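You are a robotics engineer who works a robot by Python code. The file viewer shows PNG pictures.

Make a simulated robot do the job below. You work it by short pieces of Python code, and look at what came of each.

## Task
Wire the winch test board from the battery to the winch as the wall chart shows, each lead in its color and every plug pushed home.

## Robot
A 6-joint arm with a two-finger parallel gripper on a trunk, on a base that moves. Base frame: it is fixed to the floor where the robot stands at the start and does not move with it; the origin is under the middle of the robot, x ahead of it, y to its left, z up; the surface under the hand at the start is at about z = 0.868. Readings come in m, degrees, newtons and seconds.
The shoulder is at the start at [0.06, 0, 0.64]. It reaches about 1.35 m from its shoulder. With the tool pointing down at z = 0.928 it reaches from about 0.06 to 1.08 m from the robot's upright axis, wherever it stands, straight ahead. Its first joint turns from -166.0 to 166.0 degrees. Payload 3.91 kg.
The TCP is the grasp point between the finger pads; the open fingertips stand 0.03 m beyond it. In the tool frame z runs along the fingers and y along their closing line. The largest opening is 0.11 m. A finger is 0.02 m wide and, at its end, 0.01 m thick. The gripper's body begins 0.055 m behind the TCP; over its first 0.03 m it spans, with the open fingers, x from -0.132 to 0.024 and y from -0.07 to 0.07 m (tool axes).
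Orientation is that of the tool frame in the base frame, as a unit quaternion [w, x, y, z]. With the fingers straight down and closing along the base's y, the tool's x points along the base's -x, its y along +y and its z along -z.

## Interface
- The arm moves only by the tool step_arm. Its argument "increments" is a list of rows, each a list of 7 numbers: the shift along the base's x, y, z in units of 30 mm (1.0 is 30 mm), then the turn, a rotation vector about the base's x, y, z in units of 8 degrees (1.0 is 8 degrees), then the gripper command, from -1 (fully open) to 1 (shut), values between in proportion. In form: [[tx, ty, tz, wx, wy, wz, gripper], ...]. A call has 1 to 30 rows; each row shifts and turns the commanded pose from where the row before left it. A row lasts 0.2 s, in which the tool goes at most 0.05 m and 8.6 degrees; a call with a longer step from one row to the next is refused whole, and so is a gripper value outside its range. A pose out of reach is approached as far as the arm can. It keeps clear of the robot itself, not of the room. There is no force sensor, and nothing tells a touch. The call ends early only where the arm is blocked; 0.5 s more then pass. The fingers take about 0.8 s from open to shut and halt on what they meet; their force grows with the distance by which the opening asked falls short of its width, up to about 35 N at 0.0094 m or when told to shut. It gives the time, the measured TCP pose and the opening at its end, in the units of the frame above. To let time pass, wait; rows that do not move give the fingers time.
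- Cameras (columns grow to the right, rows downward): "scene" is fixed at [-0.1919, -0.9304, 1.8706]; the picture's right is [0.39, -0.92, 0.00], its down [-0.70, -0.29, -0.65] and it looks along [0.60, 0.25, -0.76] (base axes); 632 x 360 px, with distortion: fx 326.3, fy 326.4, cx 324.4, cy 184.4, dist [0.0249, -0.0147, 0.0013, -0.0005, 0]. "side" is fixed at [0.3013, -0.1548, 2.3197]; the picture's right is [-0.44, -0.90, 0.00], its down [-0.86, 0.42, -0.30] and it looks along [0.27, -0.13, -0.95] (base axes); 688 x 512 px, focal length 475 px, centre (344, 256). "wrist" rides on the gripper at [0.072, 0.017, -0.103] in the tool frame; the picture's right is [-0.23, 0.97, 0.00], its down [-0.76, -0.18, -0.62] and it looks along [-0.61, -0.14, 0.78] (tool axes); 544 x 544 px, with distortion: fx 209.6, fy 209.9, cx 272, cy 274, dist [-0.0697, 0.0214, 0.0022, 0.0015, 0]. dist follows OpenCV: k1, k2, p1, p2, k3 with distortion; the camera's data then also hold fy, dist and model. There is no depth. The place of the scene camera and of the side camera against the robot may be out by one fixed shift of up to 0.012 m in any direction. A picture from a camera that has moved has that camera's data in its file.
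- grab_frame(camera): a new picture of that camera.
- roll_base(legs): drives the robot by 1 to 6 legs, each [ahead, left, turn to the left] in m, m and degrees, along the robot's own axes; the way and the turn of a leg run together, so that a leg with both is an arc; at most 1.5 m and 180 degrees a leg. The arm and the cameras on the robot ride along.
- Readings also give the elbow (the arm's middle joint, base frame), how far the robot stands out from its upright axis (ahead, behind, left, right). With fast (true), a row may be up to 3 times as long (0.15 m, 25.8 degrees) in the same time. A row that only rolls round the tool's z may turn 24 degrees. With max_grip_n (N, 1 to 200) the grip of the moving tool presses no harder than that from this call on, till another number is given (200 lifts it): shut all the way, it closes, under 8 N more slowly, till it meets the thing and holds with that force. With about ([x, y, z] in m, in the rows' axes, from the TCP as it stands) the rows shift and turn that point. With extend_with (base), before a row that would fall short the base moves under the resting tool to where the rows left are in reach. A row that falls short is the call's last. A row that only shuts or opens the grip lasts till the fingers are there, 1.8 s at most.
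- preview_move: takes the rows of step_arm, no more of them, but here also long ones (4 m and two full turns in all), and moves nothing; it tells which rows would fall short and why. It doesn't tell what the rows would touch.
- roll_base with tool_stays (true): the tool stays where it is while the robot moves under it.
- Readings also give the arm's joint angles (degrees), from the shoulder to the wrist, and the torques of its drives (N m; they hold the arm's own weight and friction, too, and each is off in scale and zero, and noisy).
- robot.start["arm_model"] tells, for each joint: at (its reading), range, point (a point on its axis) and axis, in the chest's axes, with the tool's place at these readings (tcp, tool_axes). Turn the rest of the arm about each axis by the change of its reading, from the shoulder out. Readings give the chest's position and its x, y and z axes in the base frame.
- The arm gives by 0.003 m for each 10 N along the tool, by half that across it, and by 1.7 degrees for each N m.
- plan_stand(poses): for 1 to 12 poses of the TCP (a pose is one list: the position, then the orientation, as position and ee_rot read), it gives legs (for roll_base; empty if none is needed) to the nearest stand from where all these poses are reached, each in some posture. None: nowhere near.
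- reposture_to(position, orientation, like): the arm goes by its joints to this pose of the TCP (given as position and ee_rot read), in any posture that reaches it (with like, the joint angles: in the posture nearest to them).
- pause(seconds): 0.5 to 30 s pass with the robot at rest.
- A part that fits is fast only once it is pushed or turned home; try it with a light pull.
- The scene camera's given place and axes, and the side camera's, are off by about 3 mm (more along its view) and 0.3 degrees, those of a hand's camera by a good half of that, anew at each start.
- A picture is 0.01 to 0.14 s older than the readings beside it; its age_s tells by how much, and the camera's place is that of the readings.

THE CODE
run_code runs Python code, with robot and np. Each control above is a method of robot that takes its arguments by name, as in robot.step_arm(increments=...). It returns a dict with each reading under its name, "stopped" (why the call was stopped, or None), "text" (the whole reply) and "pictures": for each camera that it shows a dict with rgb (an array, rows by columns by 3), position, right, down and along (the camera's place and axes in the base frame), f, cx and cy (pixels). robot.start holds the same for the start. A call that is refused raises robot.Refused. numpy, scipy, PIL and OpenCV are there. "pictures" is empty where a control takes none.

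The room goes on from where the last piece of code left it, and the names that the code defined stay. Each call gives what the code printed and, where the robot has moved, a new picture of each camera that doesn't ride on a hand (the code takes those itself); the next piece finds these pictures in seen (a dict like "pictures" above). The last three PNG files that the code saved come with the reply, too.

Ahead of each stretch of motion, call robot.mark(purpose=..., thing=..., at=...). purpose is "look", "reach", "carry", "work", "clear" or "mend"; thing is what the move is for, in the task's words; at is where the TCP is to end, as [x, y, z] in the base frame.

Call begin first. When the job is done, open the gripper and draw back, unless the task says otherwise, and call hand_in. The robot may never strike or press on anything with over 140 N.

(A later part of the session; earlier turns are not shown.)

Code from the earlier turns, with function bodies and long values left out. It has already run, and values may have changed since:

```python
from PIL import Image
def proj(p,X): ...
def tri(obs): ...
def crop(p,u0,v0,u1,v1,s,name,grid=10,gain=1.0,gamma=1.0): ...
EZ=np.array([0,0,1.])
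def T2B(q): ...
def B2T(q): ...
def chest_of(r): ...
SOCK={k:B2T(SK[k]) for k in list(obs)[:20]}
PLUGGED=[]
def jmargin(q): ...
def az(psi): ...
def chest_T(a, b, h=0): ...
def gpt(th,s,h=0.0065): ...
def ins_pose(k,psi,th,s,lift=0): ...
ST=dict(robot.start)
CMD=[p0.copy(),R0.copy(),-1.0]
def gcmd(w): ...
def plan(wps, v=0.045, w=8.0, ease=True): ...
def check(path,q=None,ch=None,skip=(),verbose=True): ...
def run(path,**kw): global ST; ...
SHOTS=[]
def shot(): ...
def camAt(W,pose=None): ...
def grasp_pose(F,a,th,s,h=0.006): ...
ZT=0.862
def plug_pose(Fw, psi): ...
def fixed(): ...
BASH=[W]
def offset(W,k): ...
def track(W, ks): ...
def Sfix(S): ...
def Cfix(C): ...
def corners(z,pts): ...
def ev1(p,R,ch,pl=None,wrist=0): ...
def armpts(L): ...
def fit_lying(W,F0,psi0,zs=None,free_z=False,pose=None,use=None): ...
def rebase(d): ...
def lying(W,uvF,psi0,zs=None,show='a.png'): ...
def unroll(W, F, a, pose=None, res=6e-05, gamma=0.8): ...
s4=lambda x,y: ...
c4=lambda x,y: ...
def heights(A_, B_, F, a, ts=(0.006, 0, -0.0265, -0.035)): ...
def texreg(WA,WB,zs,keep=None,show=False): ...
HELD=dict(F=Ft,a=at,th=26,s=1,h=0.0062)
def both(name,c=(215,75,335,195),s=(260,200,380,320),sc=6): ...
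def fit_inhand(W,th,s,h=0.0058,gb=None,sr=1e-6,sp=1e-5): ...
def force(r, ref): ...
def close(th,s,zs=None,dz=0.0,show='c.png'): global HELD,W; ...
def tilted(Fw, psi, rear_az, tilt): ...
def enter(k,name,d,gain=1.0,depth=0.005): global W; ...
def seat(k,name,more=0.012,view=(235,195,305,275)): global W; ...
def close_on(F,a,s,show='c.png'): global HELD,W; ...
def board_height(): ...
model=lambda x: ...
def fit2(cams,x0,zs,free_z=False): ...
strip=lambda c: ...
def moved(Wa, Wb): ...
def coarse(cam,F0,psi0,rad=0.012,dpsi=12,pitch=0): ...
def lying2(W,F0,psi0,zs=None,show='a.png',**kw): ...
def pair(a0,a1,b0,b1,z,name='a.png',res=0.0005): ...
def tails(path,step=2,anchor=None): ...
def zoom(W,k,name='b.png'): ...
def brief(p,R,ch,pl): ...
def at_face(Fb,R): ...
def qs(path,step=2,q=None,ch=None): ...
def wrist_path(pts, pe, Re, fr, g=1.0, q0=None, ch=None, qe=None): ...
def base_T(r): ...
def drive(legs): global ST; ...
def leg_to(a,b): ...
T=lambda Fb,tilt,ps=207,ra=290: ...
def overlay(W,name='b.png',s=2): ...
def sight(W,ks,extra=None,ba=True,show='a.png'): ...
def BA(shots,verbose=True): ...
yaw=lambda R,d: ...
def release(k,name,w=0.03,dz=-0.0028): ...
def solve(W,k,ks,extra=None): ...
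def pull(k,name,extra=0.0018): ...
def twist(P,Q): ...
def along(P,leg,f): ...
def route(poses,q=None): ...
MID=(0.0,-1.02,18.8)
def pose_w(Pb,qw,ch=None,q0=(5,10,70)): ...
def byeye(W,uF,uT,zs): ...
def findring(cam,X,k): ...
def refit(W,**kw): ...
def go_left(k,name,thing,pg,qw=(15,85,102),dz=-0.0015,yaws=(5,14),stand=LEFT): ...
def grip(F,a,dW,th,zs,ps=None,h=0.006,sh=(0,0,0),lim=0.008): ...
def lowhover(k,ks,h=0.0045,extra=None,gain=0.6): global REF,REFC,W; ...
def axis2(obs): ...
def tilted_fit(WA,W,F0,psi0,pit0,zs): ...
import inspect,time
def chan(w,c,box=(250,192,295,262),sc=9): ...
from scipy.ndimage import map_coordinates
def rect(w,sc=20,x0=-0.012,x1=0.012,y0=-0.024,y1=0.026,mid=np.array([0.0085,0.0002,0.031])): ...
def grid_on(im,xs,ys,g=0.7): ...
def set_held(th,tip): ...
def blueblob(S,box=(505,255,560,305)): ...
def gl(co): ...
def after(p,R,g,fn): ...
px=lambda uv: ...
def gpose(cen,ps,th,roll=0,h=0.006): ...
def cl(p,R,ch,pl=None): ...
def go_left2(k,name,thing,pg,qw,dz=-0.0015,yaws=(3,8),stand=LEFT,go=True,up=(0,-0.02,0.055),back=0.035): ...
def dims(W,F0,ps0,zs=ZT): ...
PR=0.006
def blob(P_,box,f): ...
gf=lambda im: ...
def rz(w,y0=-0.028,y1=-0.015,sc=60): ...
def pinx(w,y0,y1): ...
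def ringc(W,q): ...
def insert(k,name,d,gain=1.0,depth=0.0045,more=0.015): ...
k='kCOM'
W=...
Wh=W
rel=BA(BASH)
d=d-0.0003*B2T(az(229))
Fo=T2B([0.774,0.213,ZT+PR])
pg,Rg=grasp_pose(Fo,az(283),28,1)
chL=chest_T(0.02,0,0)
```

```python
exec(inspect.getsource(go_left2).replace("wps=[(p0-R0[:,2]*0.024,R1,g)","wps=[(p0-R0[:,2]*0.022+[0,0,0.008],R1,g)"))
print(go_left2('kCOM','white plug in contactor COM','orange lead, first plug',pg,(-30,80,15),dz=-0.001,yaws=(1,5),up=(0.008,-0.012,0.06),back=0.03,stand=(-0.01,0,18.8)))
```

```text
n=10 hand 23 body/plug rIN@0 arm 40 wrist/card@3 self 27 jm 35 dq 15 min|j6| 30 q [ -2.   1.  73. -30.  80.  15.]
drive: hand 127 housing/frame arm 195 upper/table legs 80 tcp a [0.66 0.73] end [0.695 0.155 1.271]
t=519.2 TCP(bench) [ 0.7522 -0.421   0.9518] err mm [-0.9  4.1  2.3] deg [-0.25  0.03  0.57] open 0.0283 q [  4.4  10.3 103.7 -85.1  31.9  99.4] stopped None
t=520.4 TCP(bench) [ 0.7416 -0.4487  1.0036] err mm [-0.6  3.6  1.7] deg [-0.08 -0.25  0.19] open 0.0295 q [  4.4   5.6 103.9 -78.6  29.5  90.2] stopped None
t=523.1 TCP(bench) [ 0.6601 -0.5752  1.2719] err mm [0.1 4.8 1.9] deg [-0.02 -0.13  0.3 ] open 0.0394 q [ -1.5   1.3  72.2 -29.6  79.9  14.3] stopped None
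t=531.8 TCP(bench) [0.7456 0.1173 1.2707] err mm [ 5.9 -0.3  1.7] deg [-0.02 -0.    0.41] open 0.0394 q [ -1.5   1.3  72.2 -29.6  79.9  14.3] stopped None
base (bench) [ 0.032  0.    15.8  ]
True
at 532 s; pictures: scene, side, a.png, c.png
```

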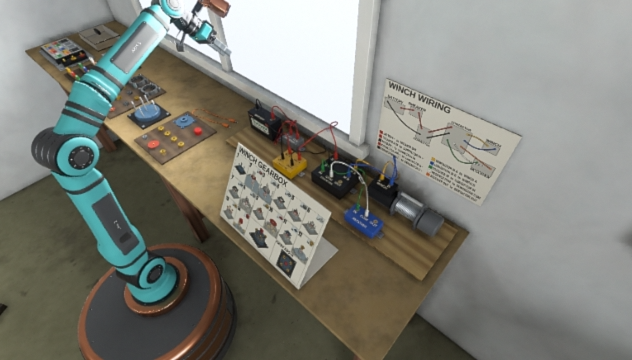

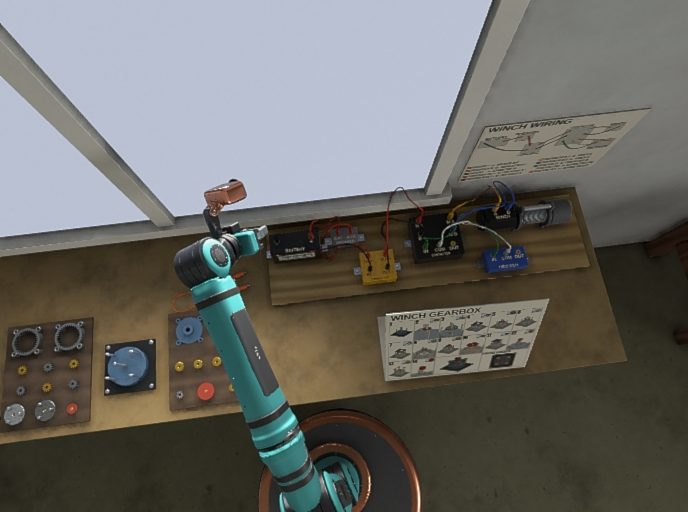

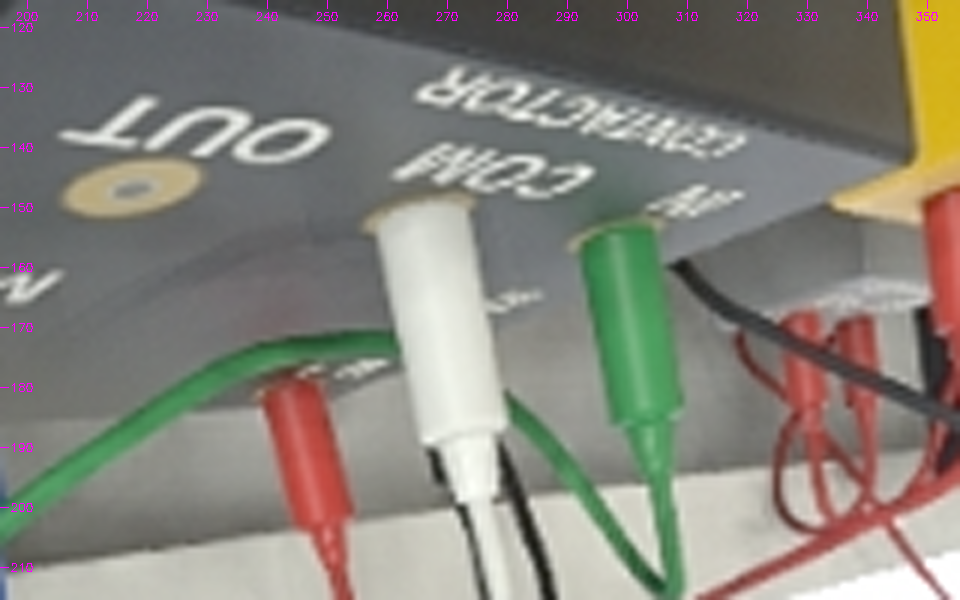

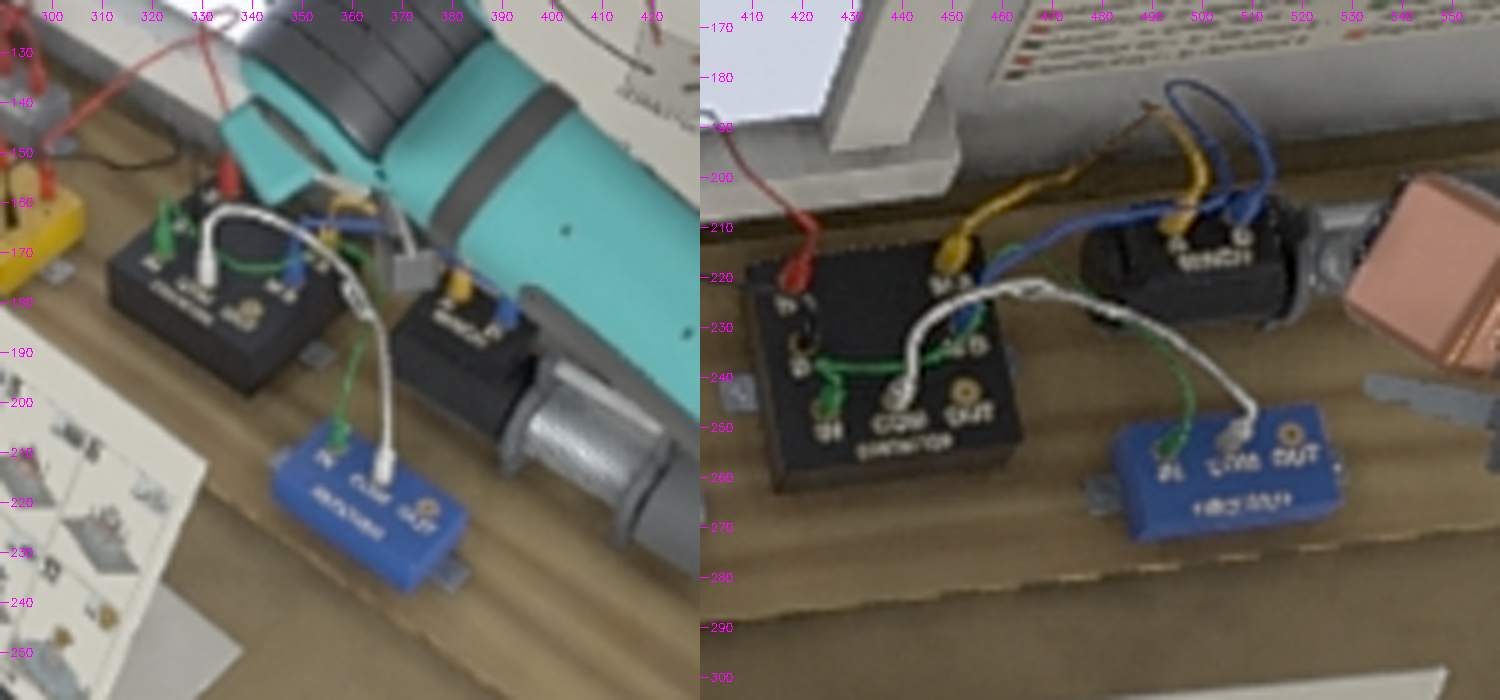

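```python
ch=chest_of(ST); g=gcmd(0.03)
pg,Rg=grasp_pose(Fo,az(282),28,1); ph=pg+[0,0,0.032]
wp=wrist_path([T2B([0.752,0.17,1.16]),T2B([0.76,0.222,1.03]),T2B([0.766,0.24,0.965])],ph,Rg,[.42,.88,1.0],g=g)
path=plan(wp,w=9); c=check(path)
if c['hand']>0.02 and c['arm']>0.03 and c['self']>0.008:
    run(path); W=shot(); F,a,dW=lying2(W,Fo,283); Image.fromarray(W['rgb']).save('b.png')
```

```text
n=14 hand 45 housing/tray@13 arm 110 wrist/sill@13 self 23 jm 32 dq 7 min|j6| 80 q [-10.  15.  90. -27.  83. -71.]
Traceback (most recent call last):
  File "code273", line 6, in <module>
    run(path); W=shot(); F,a,dW=lying2(W,Fo,283); Image.fromarray(W['rgb']).save('b.png')
    ~~~^^^^^^
  File "code12", line 68, in run
    r=robot.step_arm(increments=rows_of(part),**kw); ST=r
Refused: row 2 steps farther than a row can; nothing moved
at 532 s; pictures: scene, side
```

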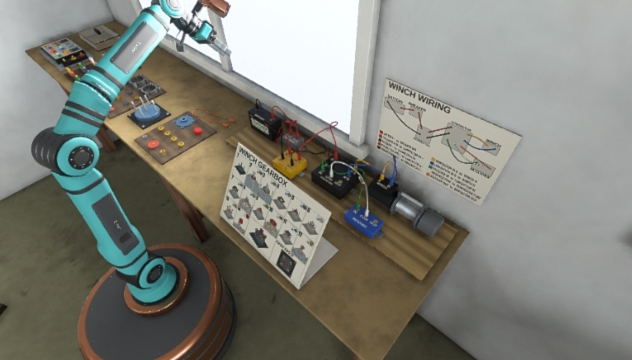

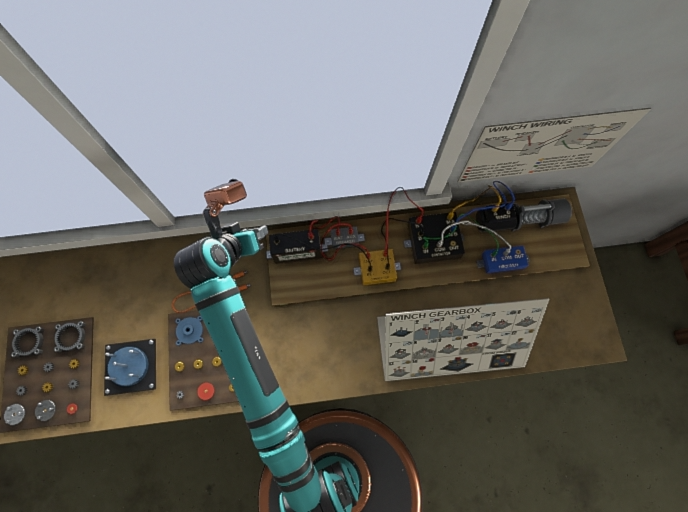

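```python
path=plan(wp); c=check(path)
if c['hand']>0.02 and c['arm']>0.03 and c['self']>0.008:
    run(path); W=shot(); F,a,dW=lying2(W,Fo,283); Image.fromarray(W['rgb']).save('b.png')
```

```text
n=16 hand 45 housing/tray@15 arm 110 wrist/sill@15 self 23 jm 32 dq 6 min|j6| 80 q [-10.  15.  90. -27.  83. -71.]
t=535.5 TCP(bench) [0.7707 0.2426 0.9287] err mm [2.9 0.5 3.5] deg [-0.01  0.49 -0.  ] open 0.0302 q [ -9.9  14.4  89.7 -27.2  83.9 -71.6] stopped None
face [0.7743 0.2141 0.868 ] psi 286.4 rms 0.30 | by size dz -2.8 | pose-cmd [2.2 0.3 2.6]
at 536 s; pictures: scene, side, a.png, b.png
```

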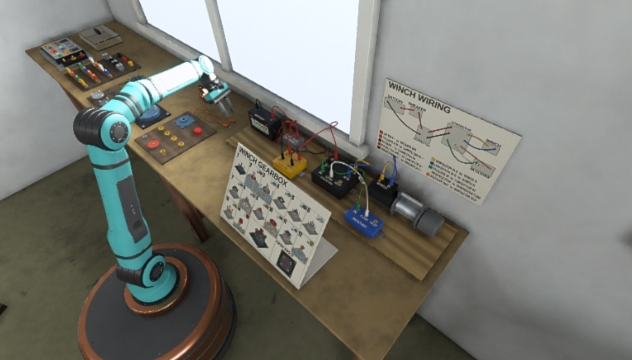

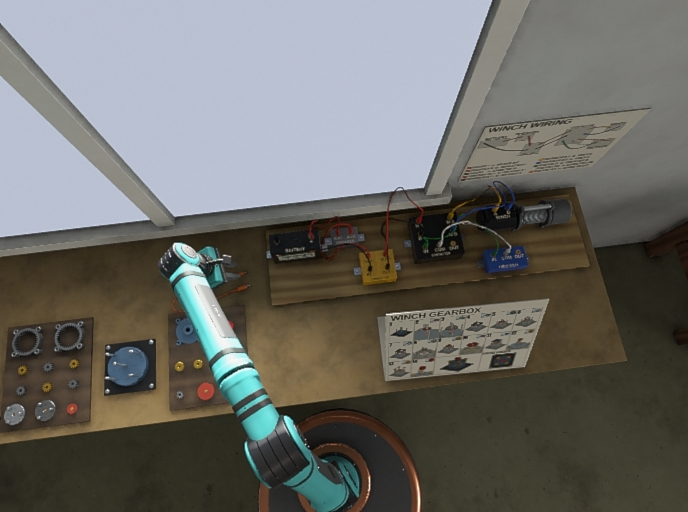

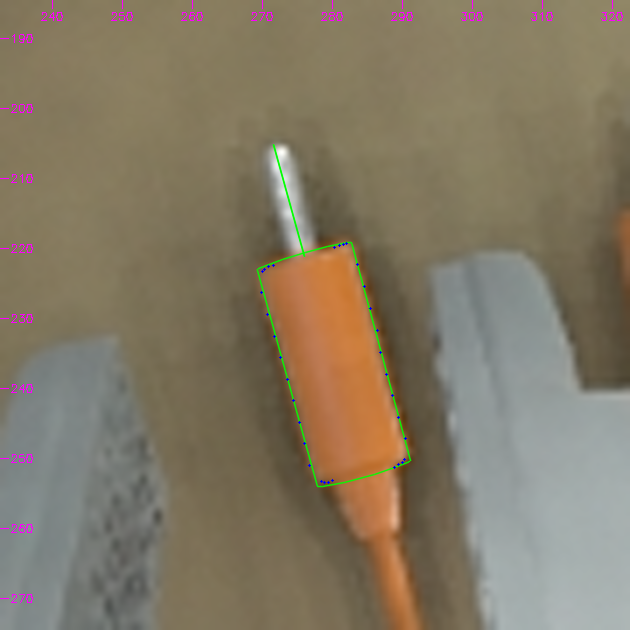

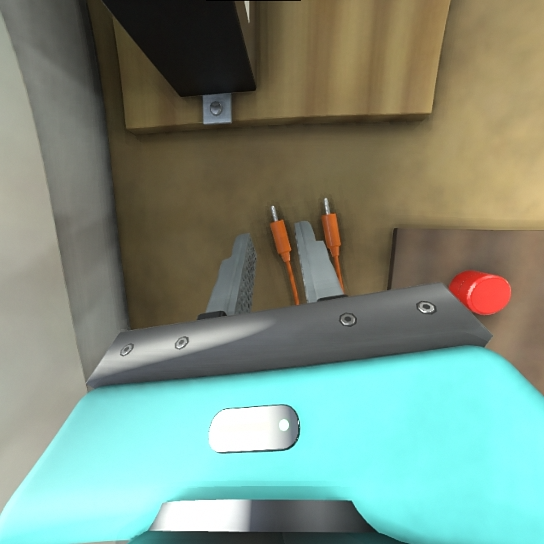

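```python
print(grip(F+a*0.0015,a,dW,28,ZT,ps=282,h=0.006)); Wc=W
Image.fromarray(grid_on(*rect(W,y0=-0.028,y1=0.028,sc=14)[:3])).save('a.png'); pinx(W,-0.016,-0.009)
bs=base_T(ST); p0,R0=CMD[0].copy(),CMD[1].copy(); print(bs)
p2,R2=tilted(T2B([0.70+bs[0],0.15+bs[1]-0.035,1.48]),143,226,35)
pa=p0+T2B([0,0,0.04]); pb=p0+T2B([-0.005,0.005,0.11])
wp=after(pb,R0,1.,lambda:wrist_path([T2B([0.735,0.25,1.09]),T2B([0.70,0.25,1.20]),T2B([0.68,0.225,1.31]),T2B([0.685,0.18,1.43])],p2,R2,[[0,.1,.13],[-.08,.25,.4],[-.05,.5,.68],[.4,.8,.9]]))
wps=[(pa,R0,1.),(pb,R0,1.)]+wp
path=plan(wps,v=0.04); c=check(path); tails(path,3)
legs,m=route([MID,(0.565,-1.285,90.)],c['q'])
```

```text
n=2 hand 14 housing/table@1 arm 105 wrist/parts@1 self 35 jm 33 dq 3 min|j6| 80 q [-10.  15.  94. -28.  80. -69.]
t=536.5 TCP(bench) [0.769  0.2418 0.8943] err mm [4.2 0.7 2.7] deg [-0.01  0.49 -0.  ] open 0.0302 q [ -9.9  14.9  92.8 -27.3  80.8 -69.9] stopped None
t=537.1 TCP(bench) [0.769  0.2419 0.8941] err mm [4.2 0.8 2.5] deg [ 0.05  0.59 -0.02] open 0.0106 q [ -9.9  14.9  92.8 -27.4  80.9 -69.9] stopped None
corner above surface 0.3 mm
in hand: ahead 19.5 side 0.6 range 0.0 pitch 0.0 rms 0.38
True
pin edges -0.90 2.40 centre 0.75 -> range 6.2, model 2.9
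(np.float64(0.03228680402041457), np.float64(0.00011084289486196597), 15.8)
n=27 hand 34 housing/tray@0 arm 110 wrist/sill@0 self 20 jm 25 dq 7 min|j6| 66 q [ -6.  -2.  59. -46.  66.  77.]
[0.771 0.213 0.888] tail az 102 el 0 | hand az 102 el 62 
[0.761 0.22  0.999] tail az 99 el 1 | hand az 107 el 63 
[0.737 0.225 1.076] tail az 85 el 9 | hand az 126 el 63 
[0.717 0.229 1.129] tail az 70 el 22 | hand az 141 el 63 
[0.703 0.233 1.178] tail az 56 el 37 | hand az 153 el 59 
[0.694 0.229 1.227] tail az 38 el 54 | hand az 163 el 55 
[0.694 0.218 1.283] tail az 6 el 69 | hand az 167 el 48 
[0.703 0.199 1.355] tail az 292 el 75 | hand az 168 el 38 
[0.719 0.155 1.437] tail az 241 el 62 | hand az 163 el 26 
[0.732 0.115 1.48 ] tail az 226 el 55 | hand az 158 el 19 
drive: hand 224 housing/wall arm 181 upper/table legs 79 tcp a [0.63 0.7 ] end [ 0.633 -0.607  1.502]
at 537 s; pictures: scene, side, c.png, a.png
```

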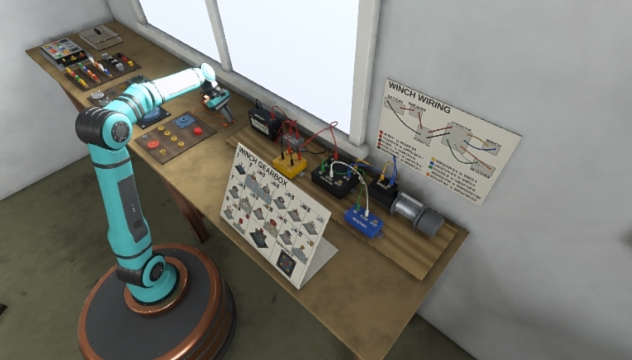

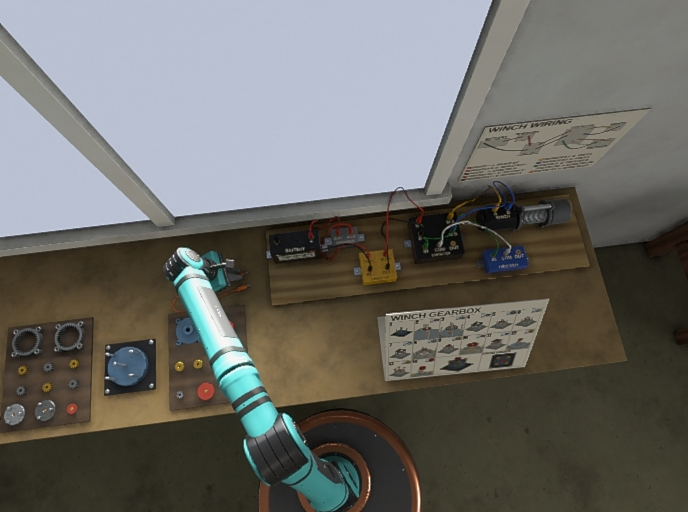

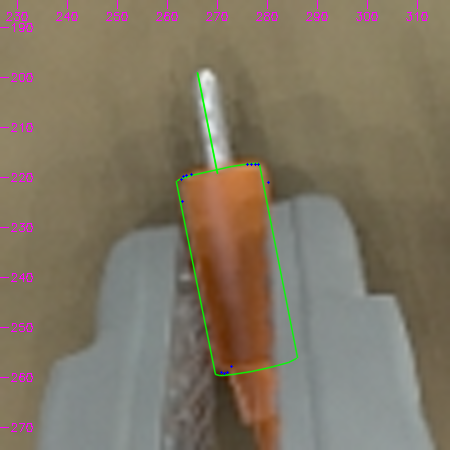

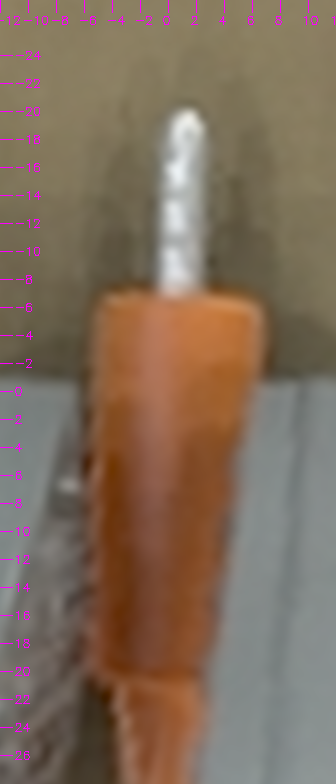

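```python
wp=after(pb,R0,1.,lambda:wrist_path([T2B([0.735,0.25,1.09]),T2B([0.70,0.25,1.20]),T2B([0.685,0.225,1.31]),T2B([0.69,0.18,1.43])],p2,R2,[[-.05,.1,.13],[-.35,.25,.4],[-.45,.5,.68],[.1,.8,.9]]))
wps=[(pa,R0,1.),(pb,R0,1.)]+wp
path=plan(wps,v=0.04); c=check(path); tails(path,3)
if c['hand']>0.02 and c['self']>0.008:
    robot.mark(purpose='carry',thing='orange lead to receiver OUT',at=[float(v) for v in plug_pose(T2B(SOCK['rOUT']),225)[0]])
    run(path); W=shot(); refit(W)
    S,C=both('a.png',c=(150,0,310,180),s=(130,170,310,350),sc=4); Image.fromarray(np.hstack([grid_on(*rect(W,y0=-0.028,y1=0.026,sc=10)[:3])[:540],W['rgb'][:540]])).save('b.png')
```

```text
n=27 hand 34 housing/tray@0 arm 110 wrist/sill@0 self 19 jm 25 dq 7 min|j6| 66 q [ -6.  -2.  59. -46.  66.  77.]
[0.771 0.213 0.888] tail az 102 el 0 | hand az 102 el 62 
[0.761 0.22  1.   ] tail az 98 el 1 | hand az 107 el 63 
[0.736 0.225 1.075] tail az 84 el 10 | hand az 127 el 65 
[0.716 0.23  1.127] tail az 69 el 24 | hand az 144 el 66 
[0.703 0.236 1.175] tail az 53 el 40 | hand az 159 el 63 
[0.696 0.233 1.224] tail az 30 el 55 | hand az 170 el 58 
[0.697 0.222 1.28 ] tail az 351 el 67 | hand az 174 el 51 
[0.707 0.202 1.355] tail az 291 el 69 | hand az 173 el 40 
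[0.722 0.155 1.438] tail az 244 el 60 | hand az 165 el 27 
[0.732 0.115 1.48 ] tail az 226 el 55 | hand az 158 el 19 
t=543.2 TCP(bench) [0.7052 0.1207 1.5039] err mm [4.4 1.8 2.3] deg [-0.51 -0.03  0.36] open 0.0105 q [ -6.   -1.2  58.2 -45.4  66.   75.5] stopped None
in hand: ahead 19.3 side 0.2 range 0.0 pitch 0.0 rms 0.30
at 544 s; pictures: scene, side, a.png, b.png
```

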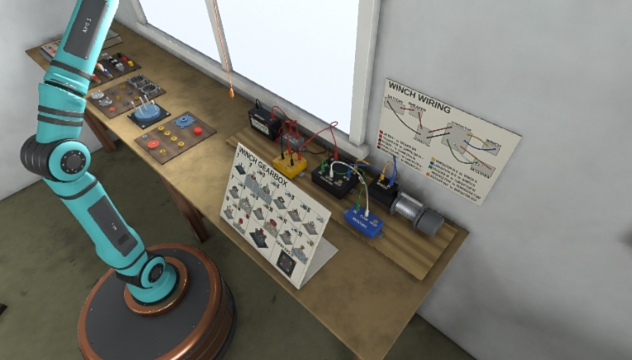

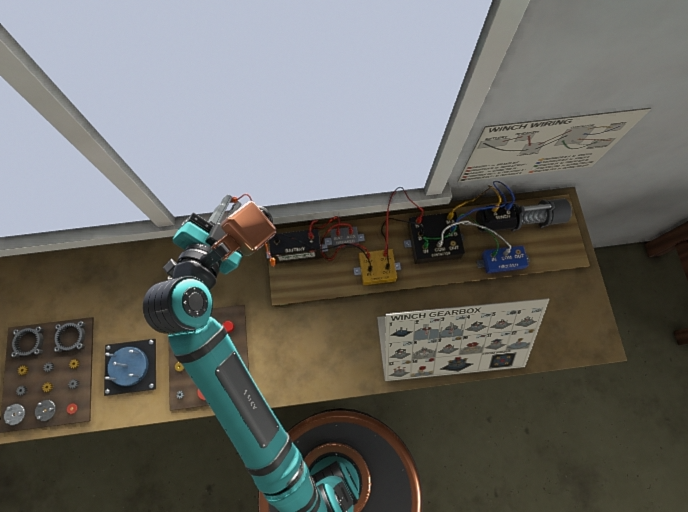

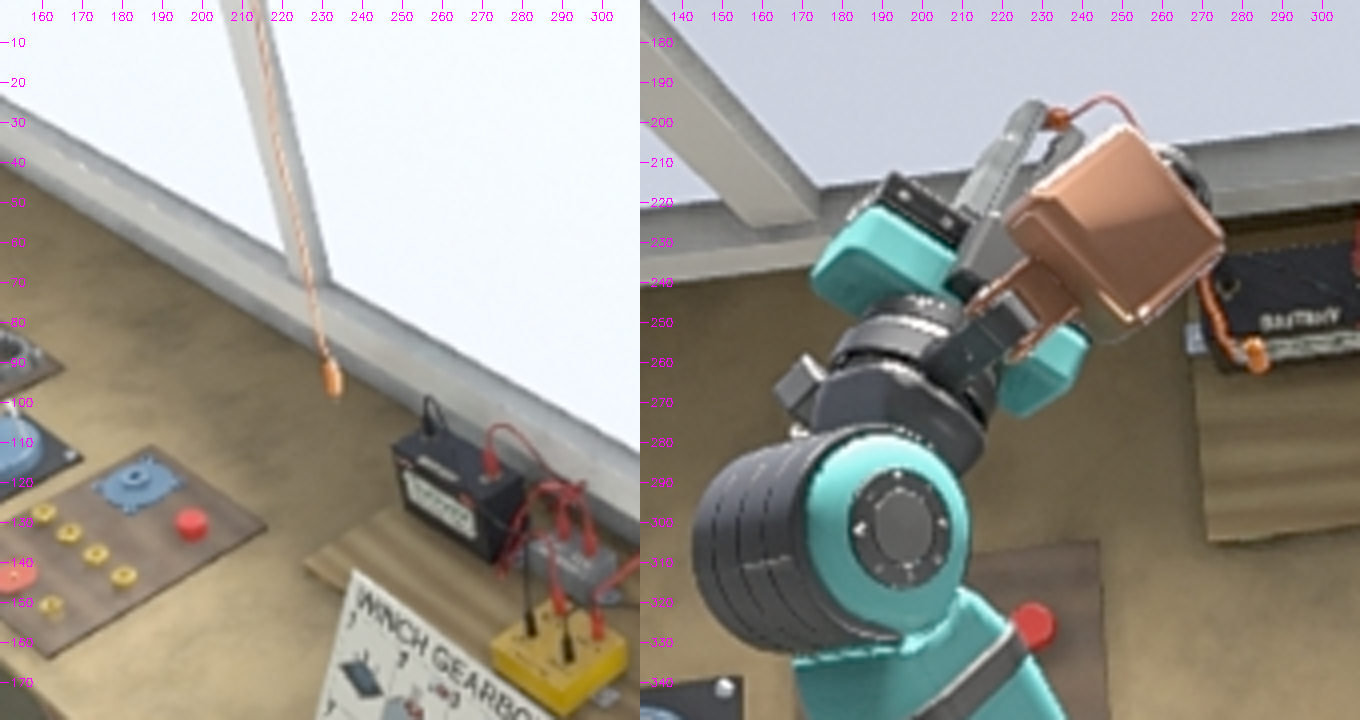

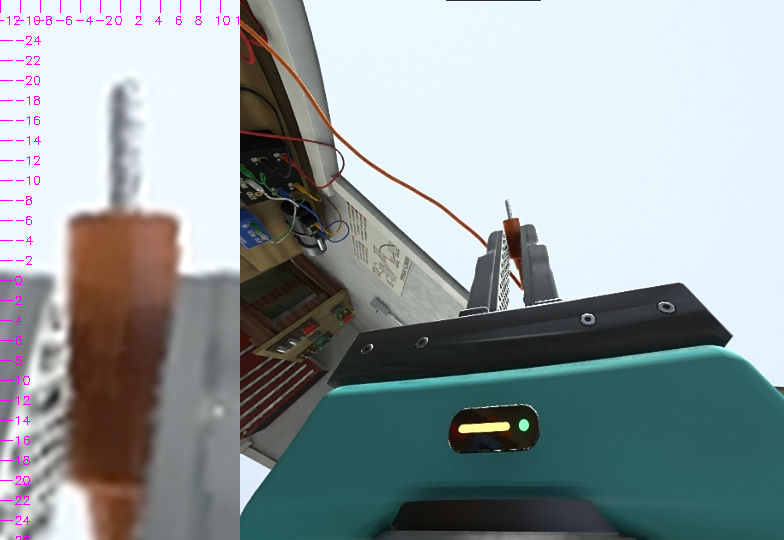

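```python
Xt,e=tri([(Cfix(C),np.array([233.7,99.])),(Sfix(S),np.array([284.,261]))]); print(B2T(Xt),e)
legs,m=route([MID,(0.565,-1.285,90.)]); r=drive(legs); W=shot(); refit(W); tails([(CMD[0],CMD[1],1.)])
S,C=both('a.png',c=(280,60,460,280),s=(480,160,688,380),sc=4)
```

```text
[0.7195 0.0633 1.0925] [array([ 1.3, -0.7]), array([-0.5,  2.2])]
drive: hand 222 housing/wall arm 180 upper/table legs 79 tcp a [0.63 0.71] end [ 0.634 -0.604  1.505]
t=555.0 TCP(bench) [ 0.6124 -0.5797  1.5033] err mm [ 1.5  3.9 -0.1] deg [-0.17 -0.52  0.17] open 0.0106 q [ -6.1  -1.   58.  -45.7  66.4  75.8] stopped None
base (bench) [ 0.556 -1.264 91.1  ]
in hand: ahead 19.3 side 0.4 range 0.0 pitch 0.0 rms 0.20
[ 0.623 -0.554  1.482] tail az 301 el 55 | hand az 233 el 19 
[ 0.623 -0.554  1.482] tail az 301 el 55 | hand az 233 el 19
at 556 s; pictures: scene, side, a.png
```

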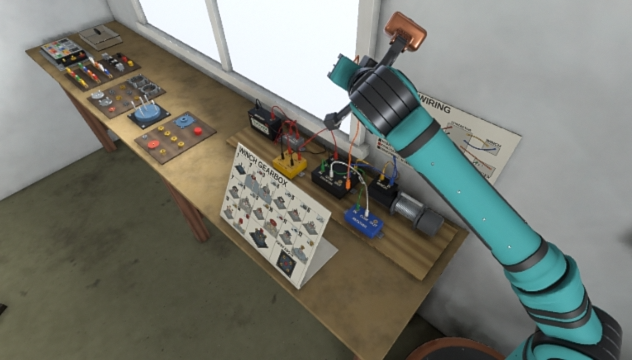

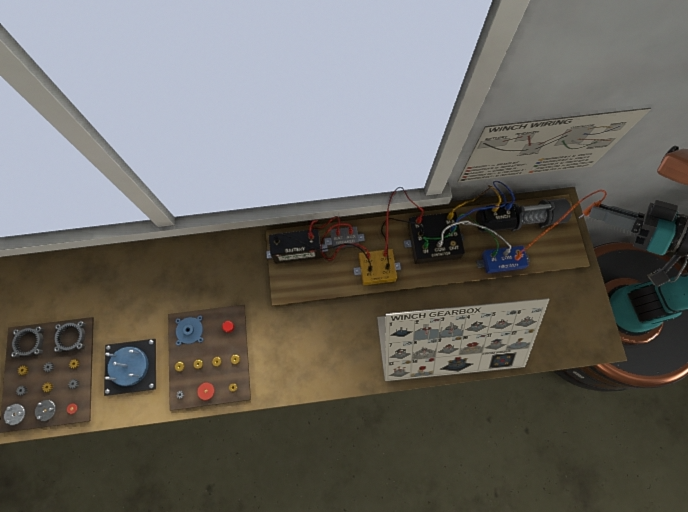

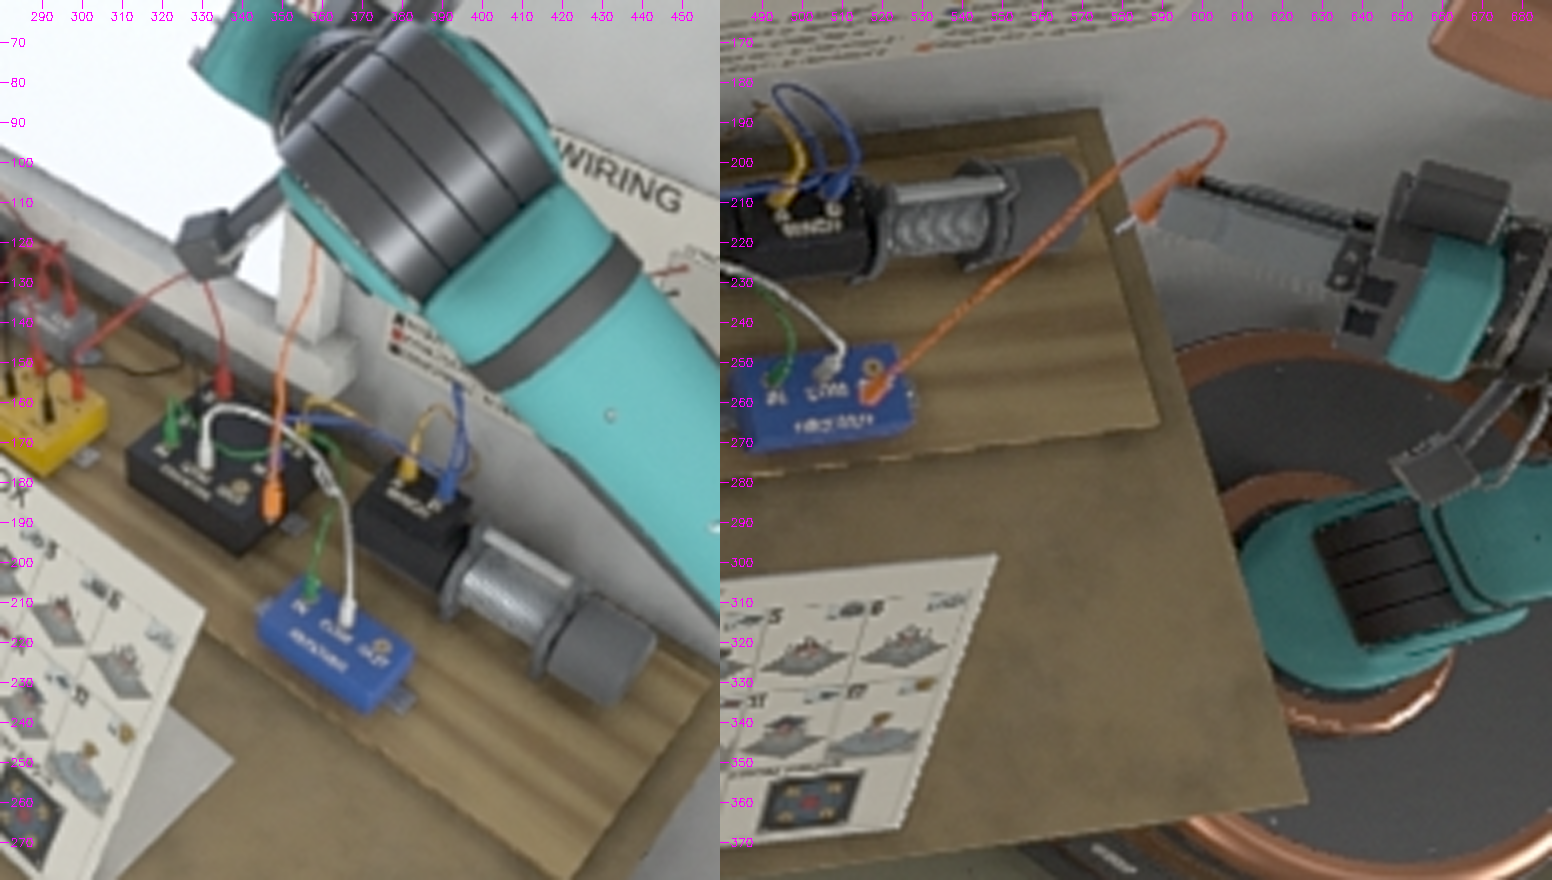

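```python
of=lambda im:im[...,0]-0.5*im[...,1]-0.5*im[...,2]
out=[]
for i in range(8):
    S,C=fixed(); Xt,e=tri([(Cfix(C),blob(C,(335,172,370,200),of)),(Sfix(S),blob(S,(500,240,545,275),of))]); out.append(B2T(Xt))
print(np.round(out,3)); off_=np.mean(out,0)-B2T(CMD[0]+CMD[1]@HELD['F']); print(off_)
ch=chest_of(ST)
for Fb_ in ([0.40,-0.77,1.266],[0.40,-0.74,1.266]):
    for ps in (218,228,238): print(Fb_,ps,ev1(*T(Fb_,35,ps,ps+82)[:2],ch))
for ps in (205,215,225): print('rOUT',ps,ev1(*plug_pose(T2B(SOCK['rOUT']),ps),ch))
for A,B in ((0.44,-0.78),(0.44,-0.75),(0.47,-0.77)):
    s_=''
    for ps in (180,190,200,210):
        r_=cl(*grasp_pose(T2B([A,B,ZT+PR]),az(ps),28,1),ch,PLUGGED+['rOUT']); s_+=' | %d: %3.0f %s arm %3.0f self %3.0f jm %2.0f'%(ps,r_[0]*1e3,r_[4].split('/')[1][:3],r_[1]*1e3,r_[2]*1e3,jmargin(r_[3]))
    print(A,B,s_)
for th in (24,28,32,36):
    s_=''
    for ps in (210,215,220,225,230,235):
        p_,R_=ins_pose('kOUT',ps,th,1); r_=cl(p_,R_,ch,PLUGGED+['rOUT']); r2=cl(p_+[0,0,0.04],R_,ch,PLUGGED+['rOUT']); s_+=' | %d: %3.0f %s %3.0f %3.0f'%(ps,r_[0]*1e3,r_[4],r_[1]*1e3,r2[1]*1e3)
    print(th,s_)
```

```text
[[ 0.661 -0.557  1.103]
 [ 0.661 -0.557  1.103]
 [ 0.661 -0.557  1.103]
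 [ 0.661 -0.557  1.103]
 [ 0.661 -0.557  1.103]
 [ 0.66  -0.557  1.103]
 [ 0.661 -0.557  1.103]
 [ 0.66  -0.557  1.103]]
[ 0.0379 -0.0026 -0.3785]
[0.4, -0.77, 1.266] 218 hand=301 fing/card | q=[-48 -20 100 -71  89 116] arm=178 elbow/wall self=14
[0.4, -0.77, 1.266] 228 hand=297 fing/card | q=[-47 -23 102 -69  79 111] arm=153 elbow/wall self=23
[0.4, -0.77, 1.266] 238 hand=292 fing/card | q=[-44 -27 104 -64  68 105] arm=136 elbow/wall self=31
[0.4, -0.74, 1.266] 218 hand=279 fing/card | q=[-45 -18  99 -71  86 116] arm=196 elbow/wall self=17
[0.4, -0.74, 1.266] 228 hand=275 fing/card | q=[-43 -21 101 -68  76 111] arm=173 elbow/wall self=25
[0.4, -0.74, 1.266] 238 hand=270 fing/card | q=[-40 -24 103 -63  64 104] arm=158 elbow/wall self=34
rOUT 205 hand=29 fing/receiver | q=[ -1  -8 125 -72  59 105] arm=77 wrist/card self=36
rOUT 215 hand=29 fing/receiver | q=[  1 -12 128 -75  48 101] arm=93 wrist/receiver self=42
rOUT 225 hand=28 fing/receiver | q=[  4 -14 130 -77  37  96] arm=95 wrist/board self=47
0.44 -0.78  | 180:  16 tab arm 114 self  37 jm 22 | 190:  16 tab arm 100 self  38 jm 23 | 200:  16 tab arm  78 self  38 jm 25 | 210:  16 tab arm  58 self  38 jm 27
0.44 -0.75  | 180:  16 tab arm  92 self  37 jm 24 | 190:  16 tab arm  71 self  38 jm 26 | 200:  16 tab arm  49 self  38 jm 28 | 210:  16 tab arm  28 self  38 jm 30
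0.47 -0.77  | 180:  16 tab arm 114 self  37 jm 23 | 190:  13 boa arm  99 self  38 jm 24 | 200:  11 boa arm  77 self  38 jm 26 | 210:  15 boa arm  56 self  36 jm 28
24  | 210:  17 body/plug rIN   7   9 | 215:   9 body/plug rIN  25  20 | 220:   6 body/plug rIN  44  32 | 225:  11 body/plug rIN  38  46 | 230:  12 body/plug rIN  31  61 | 235:   5 cam/receiver  24  59
28  | 210:  20 body/plug rIN  12   8 | 215:  14 body/plug rIN  25  19 | 220:  12 body/plug rIN  42  31 | 225:  16 body/plug rIN  44  45 | 230:  18 body/plug rIN  36  61 | 235:  14 cam/receiver  31  67
32  | 210:  22 body/plug rIN  16  12 | 215:  19 body/plug rIN  31  22 | 220:  18 body/plug rIN  44  33 | 225:  22 body/plug rIN  49  43 | 230:  23 body/plug rIN  43  53 | 235:  23 body/winch  38  64
36  | 210:  25 body/plug rIN  20  13 | 215:  25 body/plug rIN  32  21 | 220:  25 body/plug rIN  44  29 | 225:  28 body/plug rIN  55  39 | 230:  30 body/plug rIN  50  50 | 235:  22 body/winch  45  63
at 557 s; pictures: none, as the robot has not moved
```

```python
k='rOUT'; ph,Rh=plug_pose(T2B(SOCK[k]+[0,0,0.041]),208)
wps=[T([0.59,-0.66,1.47],35,220,301),T([0.50,-0.75,1.43],35,224,301),T([0.415,-0.775,1.355],35,227,301),T([0.395,-0.775,1.27],35,227,301),T([0.495,-0.752,1.218],35,220,299),T([0.60,-0.72,1.115],35,213,296),T([0.688,-0.675,1.03],29,209,293),T([0.72,-0.651,0.985],11,208,290),(ph,Rh,1.)]
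path=plan(wps,v=0.028); c=check(path); qs(path,3)
```

```text
n=35 hand 64 fing/plug rCOM@34 arm 84 wrist/card@34 self 19 jm 23 dq 7 min|j6| 49 q [ -0. -11. 123. -70.  57.  99.]
0 True [ 0.609 -0.599  1.503] [ -7.  -3.  60. -46.  66.  77.] self 40 hand 253 housing/wall arm 216 upper/table
3 True [ 0.584 -0.678  1.493] [-12. -11.  70. -50.  68.  80.] self 39 hand 276 housing/wall arm 234 upper/table
6 True [ 0.538 -0.745  1.474] [-22. -17.  77. -57.  72.  86.] self 35 hand 321 housing/wall arm 233 elbow/wall
9 True [ 0.475 -0.787  1.441] [-35. -20.  84. -66.  78.  94.] self 29 hand 364 fing/card arm 192 elbow/wall
12 True [ 0.414 -0.806  1.388] [-46. -21.  91. -72.  83. 102.] self 23 hand 350 fing/card arm 170 elbow/wall
15 True [ 0.388 -0.807  1.309] [-49. -22. 101. -74.  83. 111.] self 20 hand 313 fing/card arm 158 elbow/wall
18 True [ 0.437 -0.794  1.258] [-42. -25. 107. -72.  79. 115.] self 21 hand 262 fing/card arm 153 elbow/wall
21 True [ 0.507 -0.775  1.219] [-30. -27. 112. -70.  71. 115.] self 26 hand 201 fing/card arm 171 elbow/wall
24 True [ 0.563 -0.757  1.16 ] [-20. -27. 118. -70.  63. 118.] self 30 hand 151 fing/card arm 201 elbow/wall
27 True [ 0.621 -0.732  1.104] [-10. -25. 122. -71.  55. 120.] self 34 hand 116 body/card arm 182 wrist/card
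30 True [ 0.674 -0.697  1.05 ] [ -2. -20. 124. -73.  49. 119.] self 37 hand 107 body/card arm 146 wrist/card
33 True [ 0.702 -0.662  0.989] [ -0. -12. 122. -70.  56. 101.] self 38 hand 71 fing/plug rCOM arm 91 wrist/card
34 True [ 0.702 -0.66   0.977] [ -0. -11. 123. -70.  57.  99.] self 38 hand 64 fing/plug rCOM arm 84 wrist/card
at 557 s; pictures: none, as the robot has not moved
```

```python
path=plan(wps,v=0.026); c=check(path)
run(path); W=shot(); d=solve(W,k,['rOUT'])
S,C=fixed(); Image.fromarray(np.hstack([W['rgb'],crop(C,300,180,436,316+20,4,None,gamma=0.7)[80:],crop(S,480,220,616,356,4,None,gamma=0.7)])).save('b.png')
Image.fromarray(np.hstack([grid_on(*rect(w,y0=-0.028,y1=0.026,sc=14)[:3]) for w in (Wc,W)])).save('a.png'); pinx(W,-0.017,-0.01)
```

```text
n=38 hand 64 fing/plug rCOM@37 arm 84 wrist/card@37 self 19 jm 23 dq 6 min|j6| 50 q [ -0. -11. 123. -70.  57.  99.]
t=565.6 TCP(bench) [ 0.7044 -0.6548  0.9773] err mm [2.2 5.1 0.5] deg [-0.34 -0.41  0.28] open 0.0106 q [ -0.4 -10.6 122.1 -70.   57.2  98.3] stopped None
rOUT [-1.9  2.2] r 7.4 e 0.11 f 0.97; 
rms 0.59 mount [ 0.5 -1.5  1.4] [ 0.13 -0.15 -0.07] scale 0.0024
shot 189 d [-0.8  1.2 -0.9] [0.02 0.02 0.01] {'rOUT': (0.0, -0.0)}
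in hand: ahead 19.3 side -0.0 range -0.0 pitch 0.0 rms 0.40
pin tip - socket (mm) [ 0.6  4.6 27. ] toward hand -2.7 sideways -3.8 axis [ 0.4 -0.3]
sigma [1.2 0.5 0.5] pose-cmd [ 0.4  4.6 -0.2]
pin edges -0.90 2.30 centre 0.70 -> range 5.8, model 2.9
at 566 s; pictures: scene, side, c.png, b.png, a.png
```

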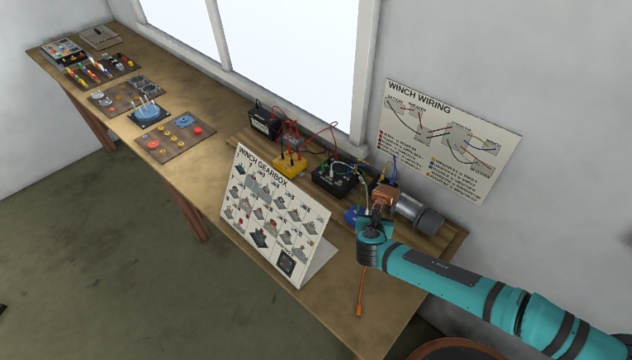

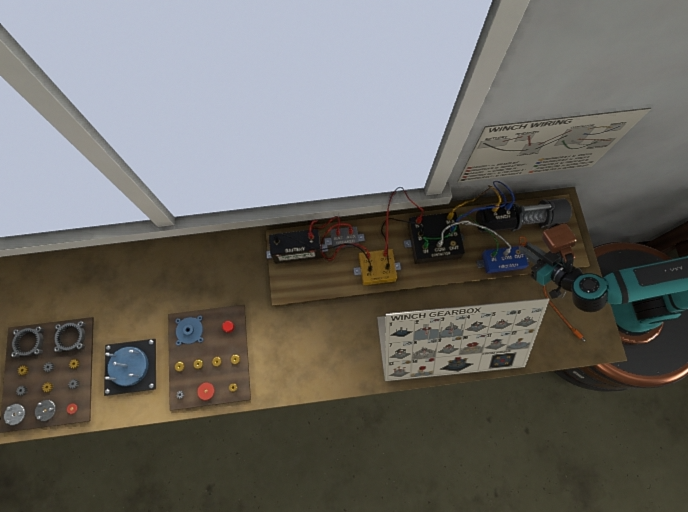

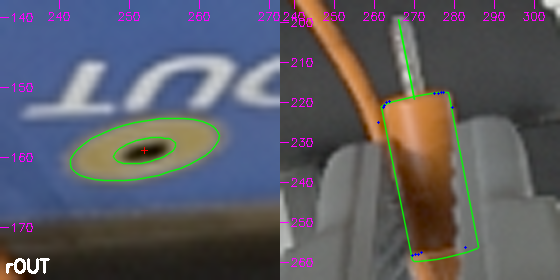

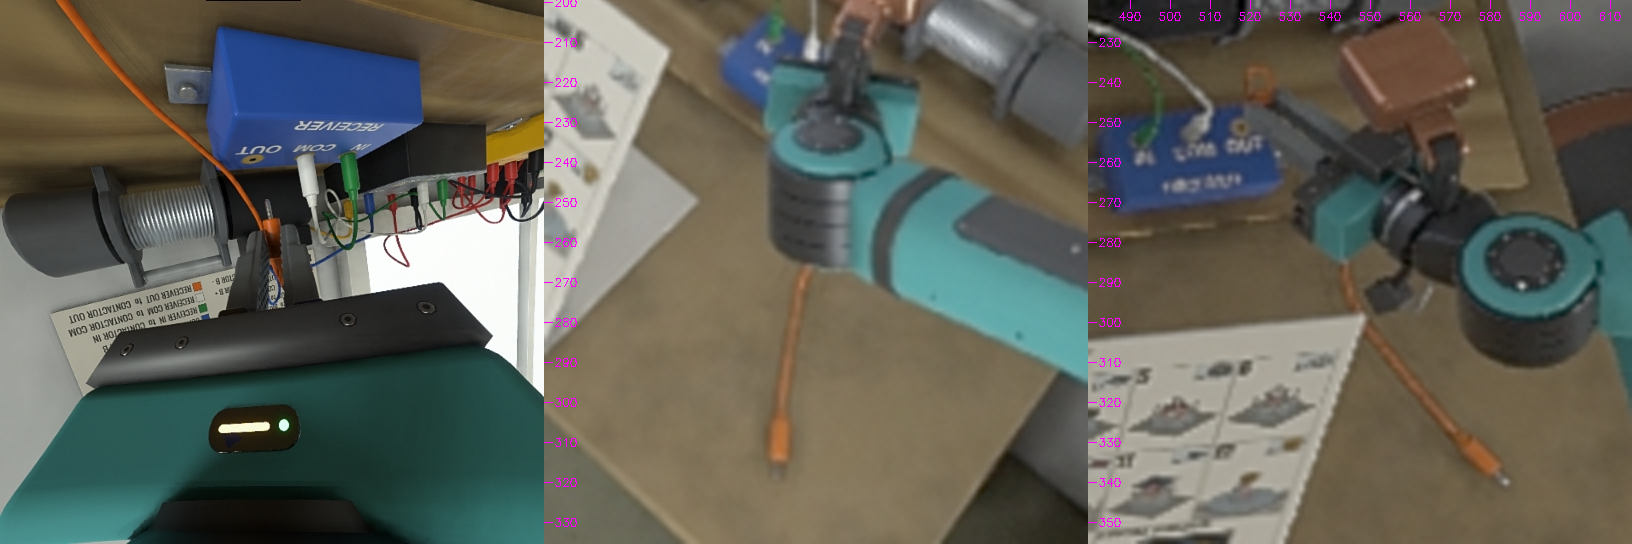

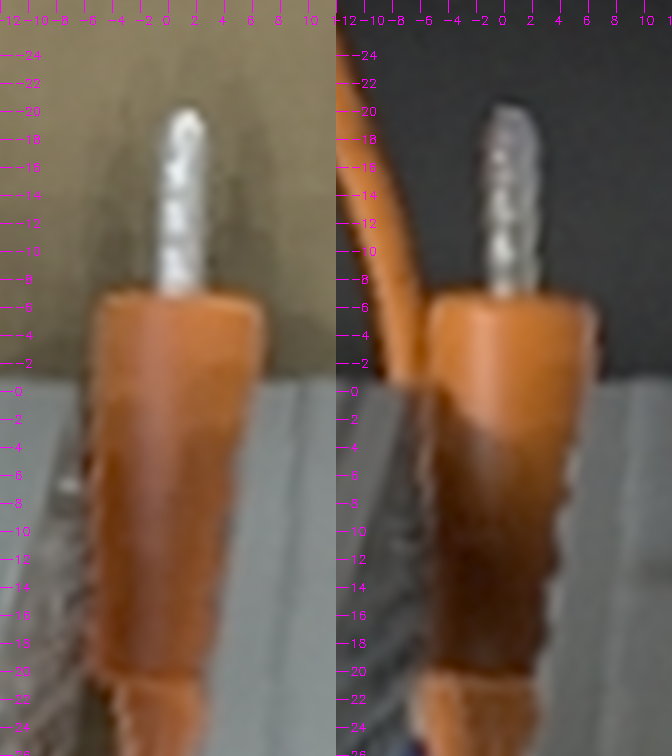

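```python
Wh=W; d=lowhover(k,['rOUT'],h=0.0055,gain=0.9); zoom(W,k)
def plugoff(W,q,r=0.006,z0=0.003,z1=0.014):
    cam=camAt(W,W['pose']); X=T2B(SOCK[q]); v_=(X-cam['position'])*[1,1,0]; D=np.linalg.norm(v_); s_=np.cross(v_/D,EZ)
    xs_=np.arange(-0.011,0.01101,0.0001); zs_=np.arange(z0,z1,0.001); P_=X+xs_[None,:,None]*s_+zs_[:,None,None]*EZ
    uv=proj(cam,P_.reshape(-1,3)).reshape(len(zs_),-1,2); pr=np.stack([map_coordinates((W['rgb'][...,c]/255.)**1.5,[uv[...,1],uv[...,0]],order=3) for c in range(3)],-1).mean(0)
    g_=np.linalg.norm(np.gradient(pr,axis=0),axis=1); iL=np.argmax(g_*(np.abs(xs_+r)<0.002)); iR=np.argmax(g_*(np.abs(xs_-r)<0.002))
    o=(xs_[iL]+xs_[iR])/2; print(q,'edges %.1f %.1f off %.2f mm'%(xs_[iL]*1e3,xs_[iR]*1e3,o*1e3)); return o,B2T(s_)
def refine(W,k,qs_):
    # shift of the camera that puts ring k and the seated plugs where they are seen
    cam=camAt(W,W['pose']); X=T2B(SOCK[k]); uv=ringc(W,k); v_=(X-cam['position'])*[1,1,0]; s_=np.cross(v_/np.linalg.norm(v_),EZ)
    e_=(proj(cam,X+s_*1e-3)-proj(cam,X)); A=[B2T(s_)[:2]]; b=[(uv-proj(cam,X))@e_/(e_@e_)*1e-3]
    for q in qs_: o,s2=plugoff(W,q); A.append(s2[:2]); b.append(o)
    A=np.array(A); b=np.array(b); x=np.linalg.lstsq(np.r_[A/1.2e-4,np.eye(2)/1.2e-3],np.r_[b/1.2e-4,0,0],rcond=None)[0]
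    print('world shift',np.round(x*1e3,1),'res',np.round((A@x-b)*1e3,2)); return x
for w in (Wh,W): x_=refine(w,k,['rCOM','rIN'])
Image.fromarray(np.hstack([grid_on(*rect(w,y0=-0.032,y1=0.026,sc=14)[:3]) for w in (Wh,W)])).save('a.png')
```

```text
n=4 hand 48 fing/receiver@2 arm 86 wrist/card@0 self 38 jm 22 dq 2 min|j6| 57 q [ -1. -11. 125. -71.  57. 102.]
t=566.6 TCP(bench) [ 0.7048 -0.6601  0.9556] err mm [3.  4.1 0.2] deg [-0.34 -0.32  0.58] open 0.0106 q [ -0.2 -10.5 124.2 -71.3  56.1 101.1] stopped None
rOUT [ 0.4 -0.8] r 7.0 e 0.09 f 0.94; 
rms 0.58 mount [ 0.5 -1.5  1.4] [ 0.13 -0.15 -0.07] scale 0.0025
shot 190 d [-0.2  0.6  0.2] [0.01 0.   0.  ] {'rOUT': (0.0, 0.0)}
in hand: ahead 19.4 side 0.3 range -0.0 pitch 0.0 rms 0.16
pin tip - socket (mm) [ 1.  -0.6  6.1] toward hand -0.6 sideways 1.0 axis [-0. -0.]
sigma [1.3 0.5 0.3] pose-cmd [1.5 3.4 0.5]
rOUT off [0.18 0.03 7.39 1.35] old [-0.01  0.01]
rCOM edges -6.5 5.6 off -0.45 mm
rIN edges -6.7 5.5 off -0.60 mm
world shift [-1.1 -0.3] res [-0.04  0.04  0.01]
rOUT off [ 0.04 -0.08  7.37  1.39] old [-0.01 -0.  ]
rCOM edges -6.3 5.6 off -0.35 mm
rIN edges -6.7 5.5 off -0.60 mm
world shift [-1.2 -0.4] res [-0.03 -0.    0.04]
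at 567 s; pictures: scene, side, c.png, b.png, a.png
```

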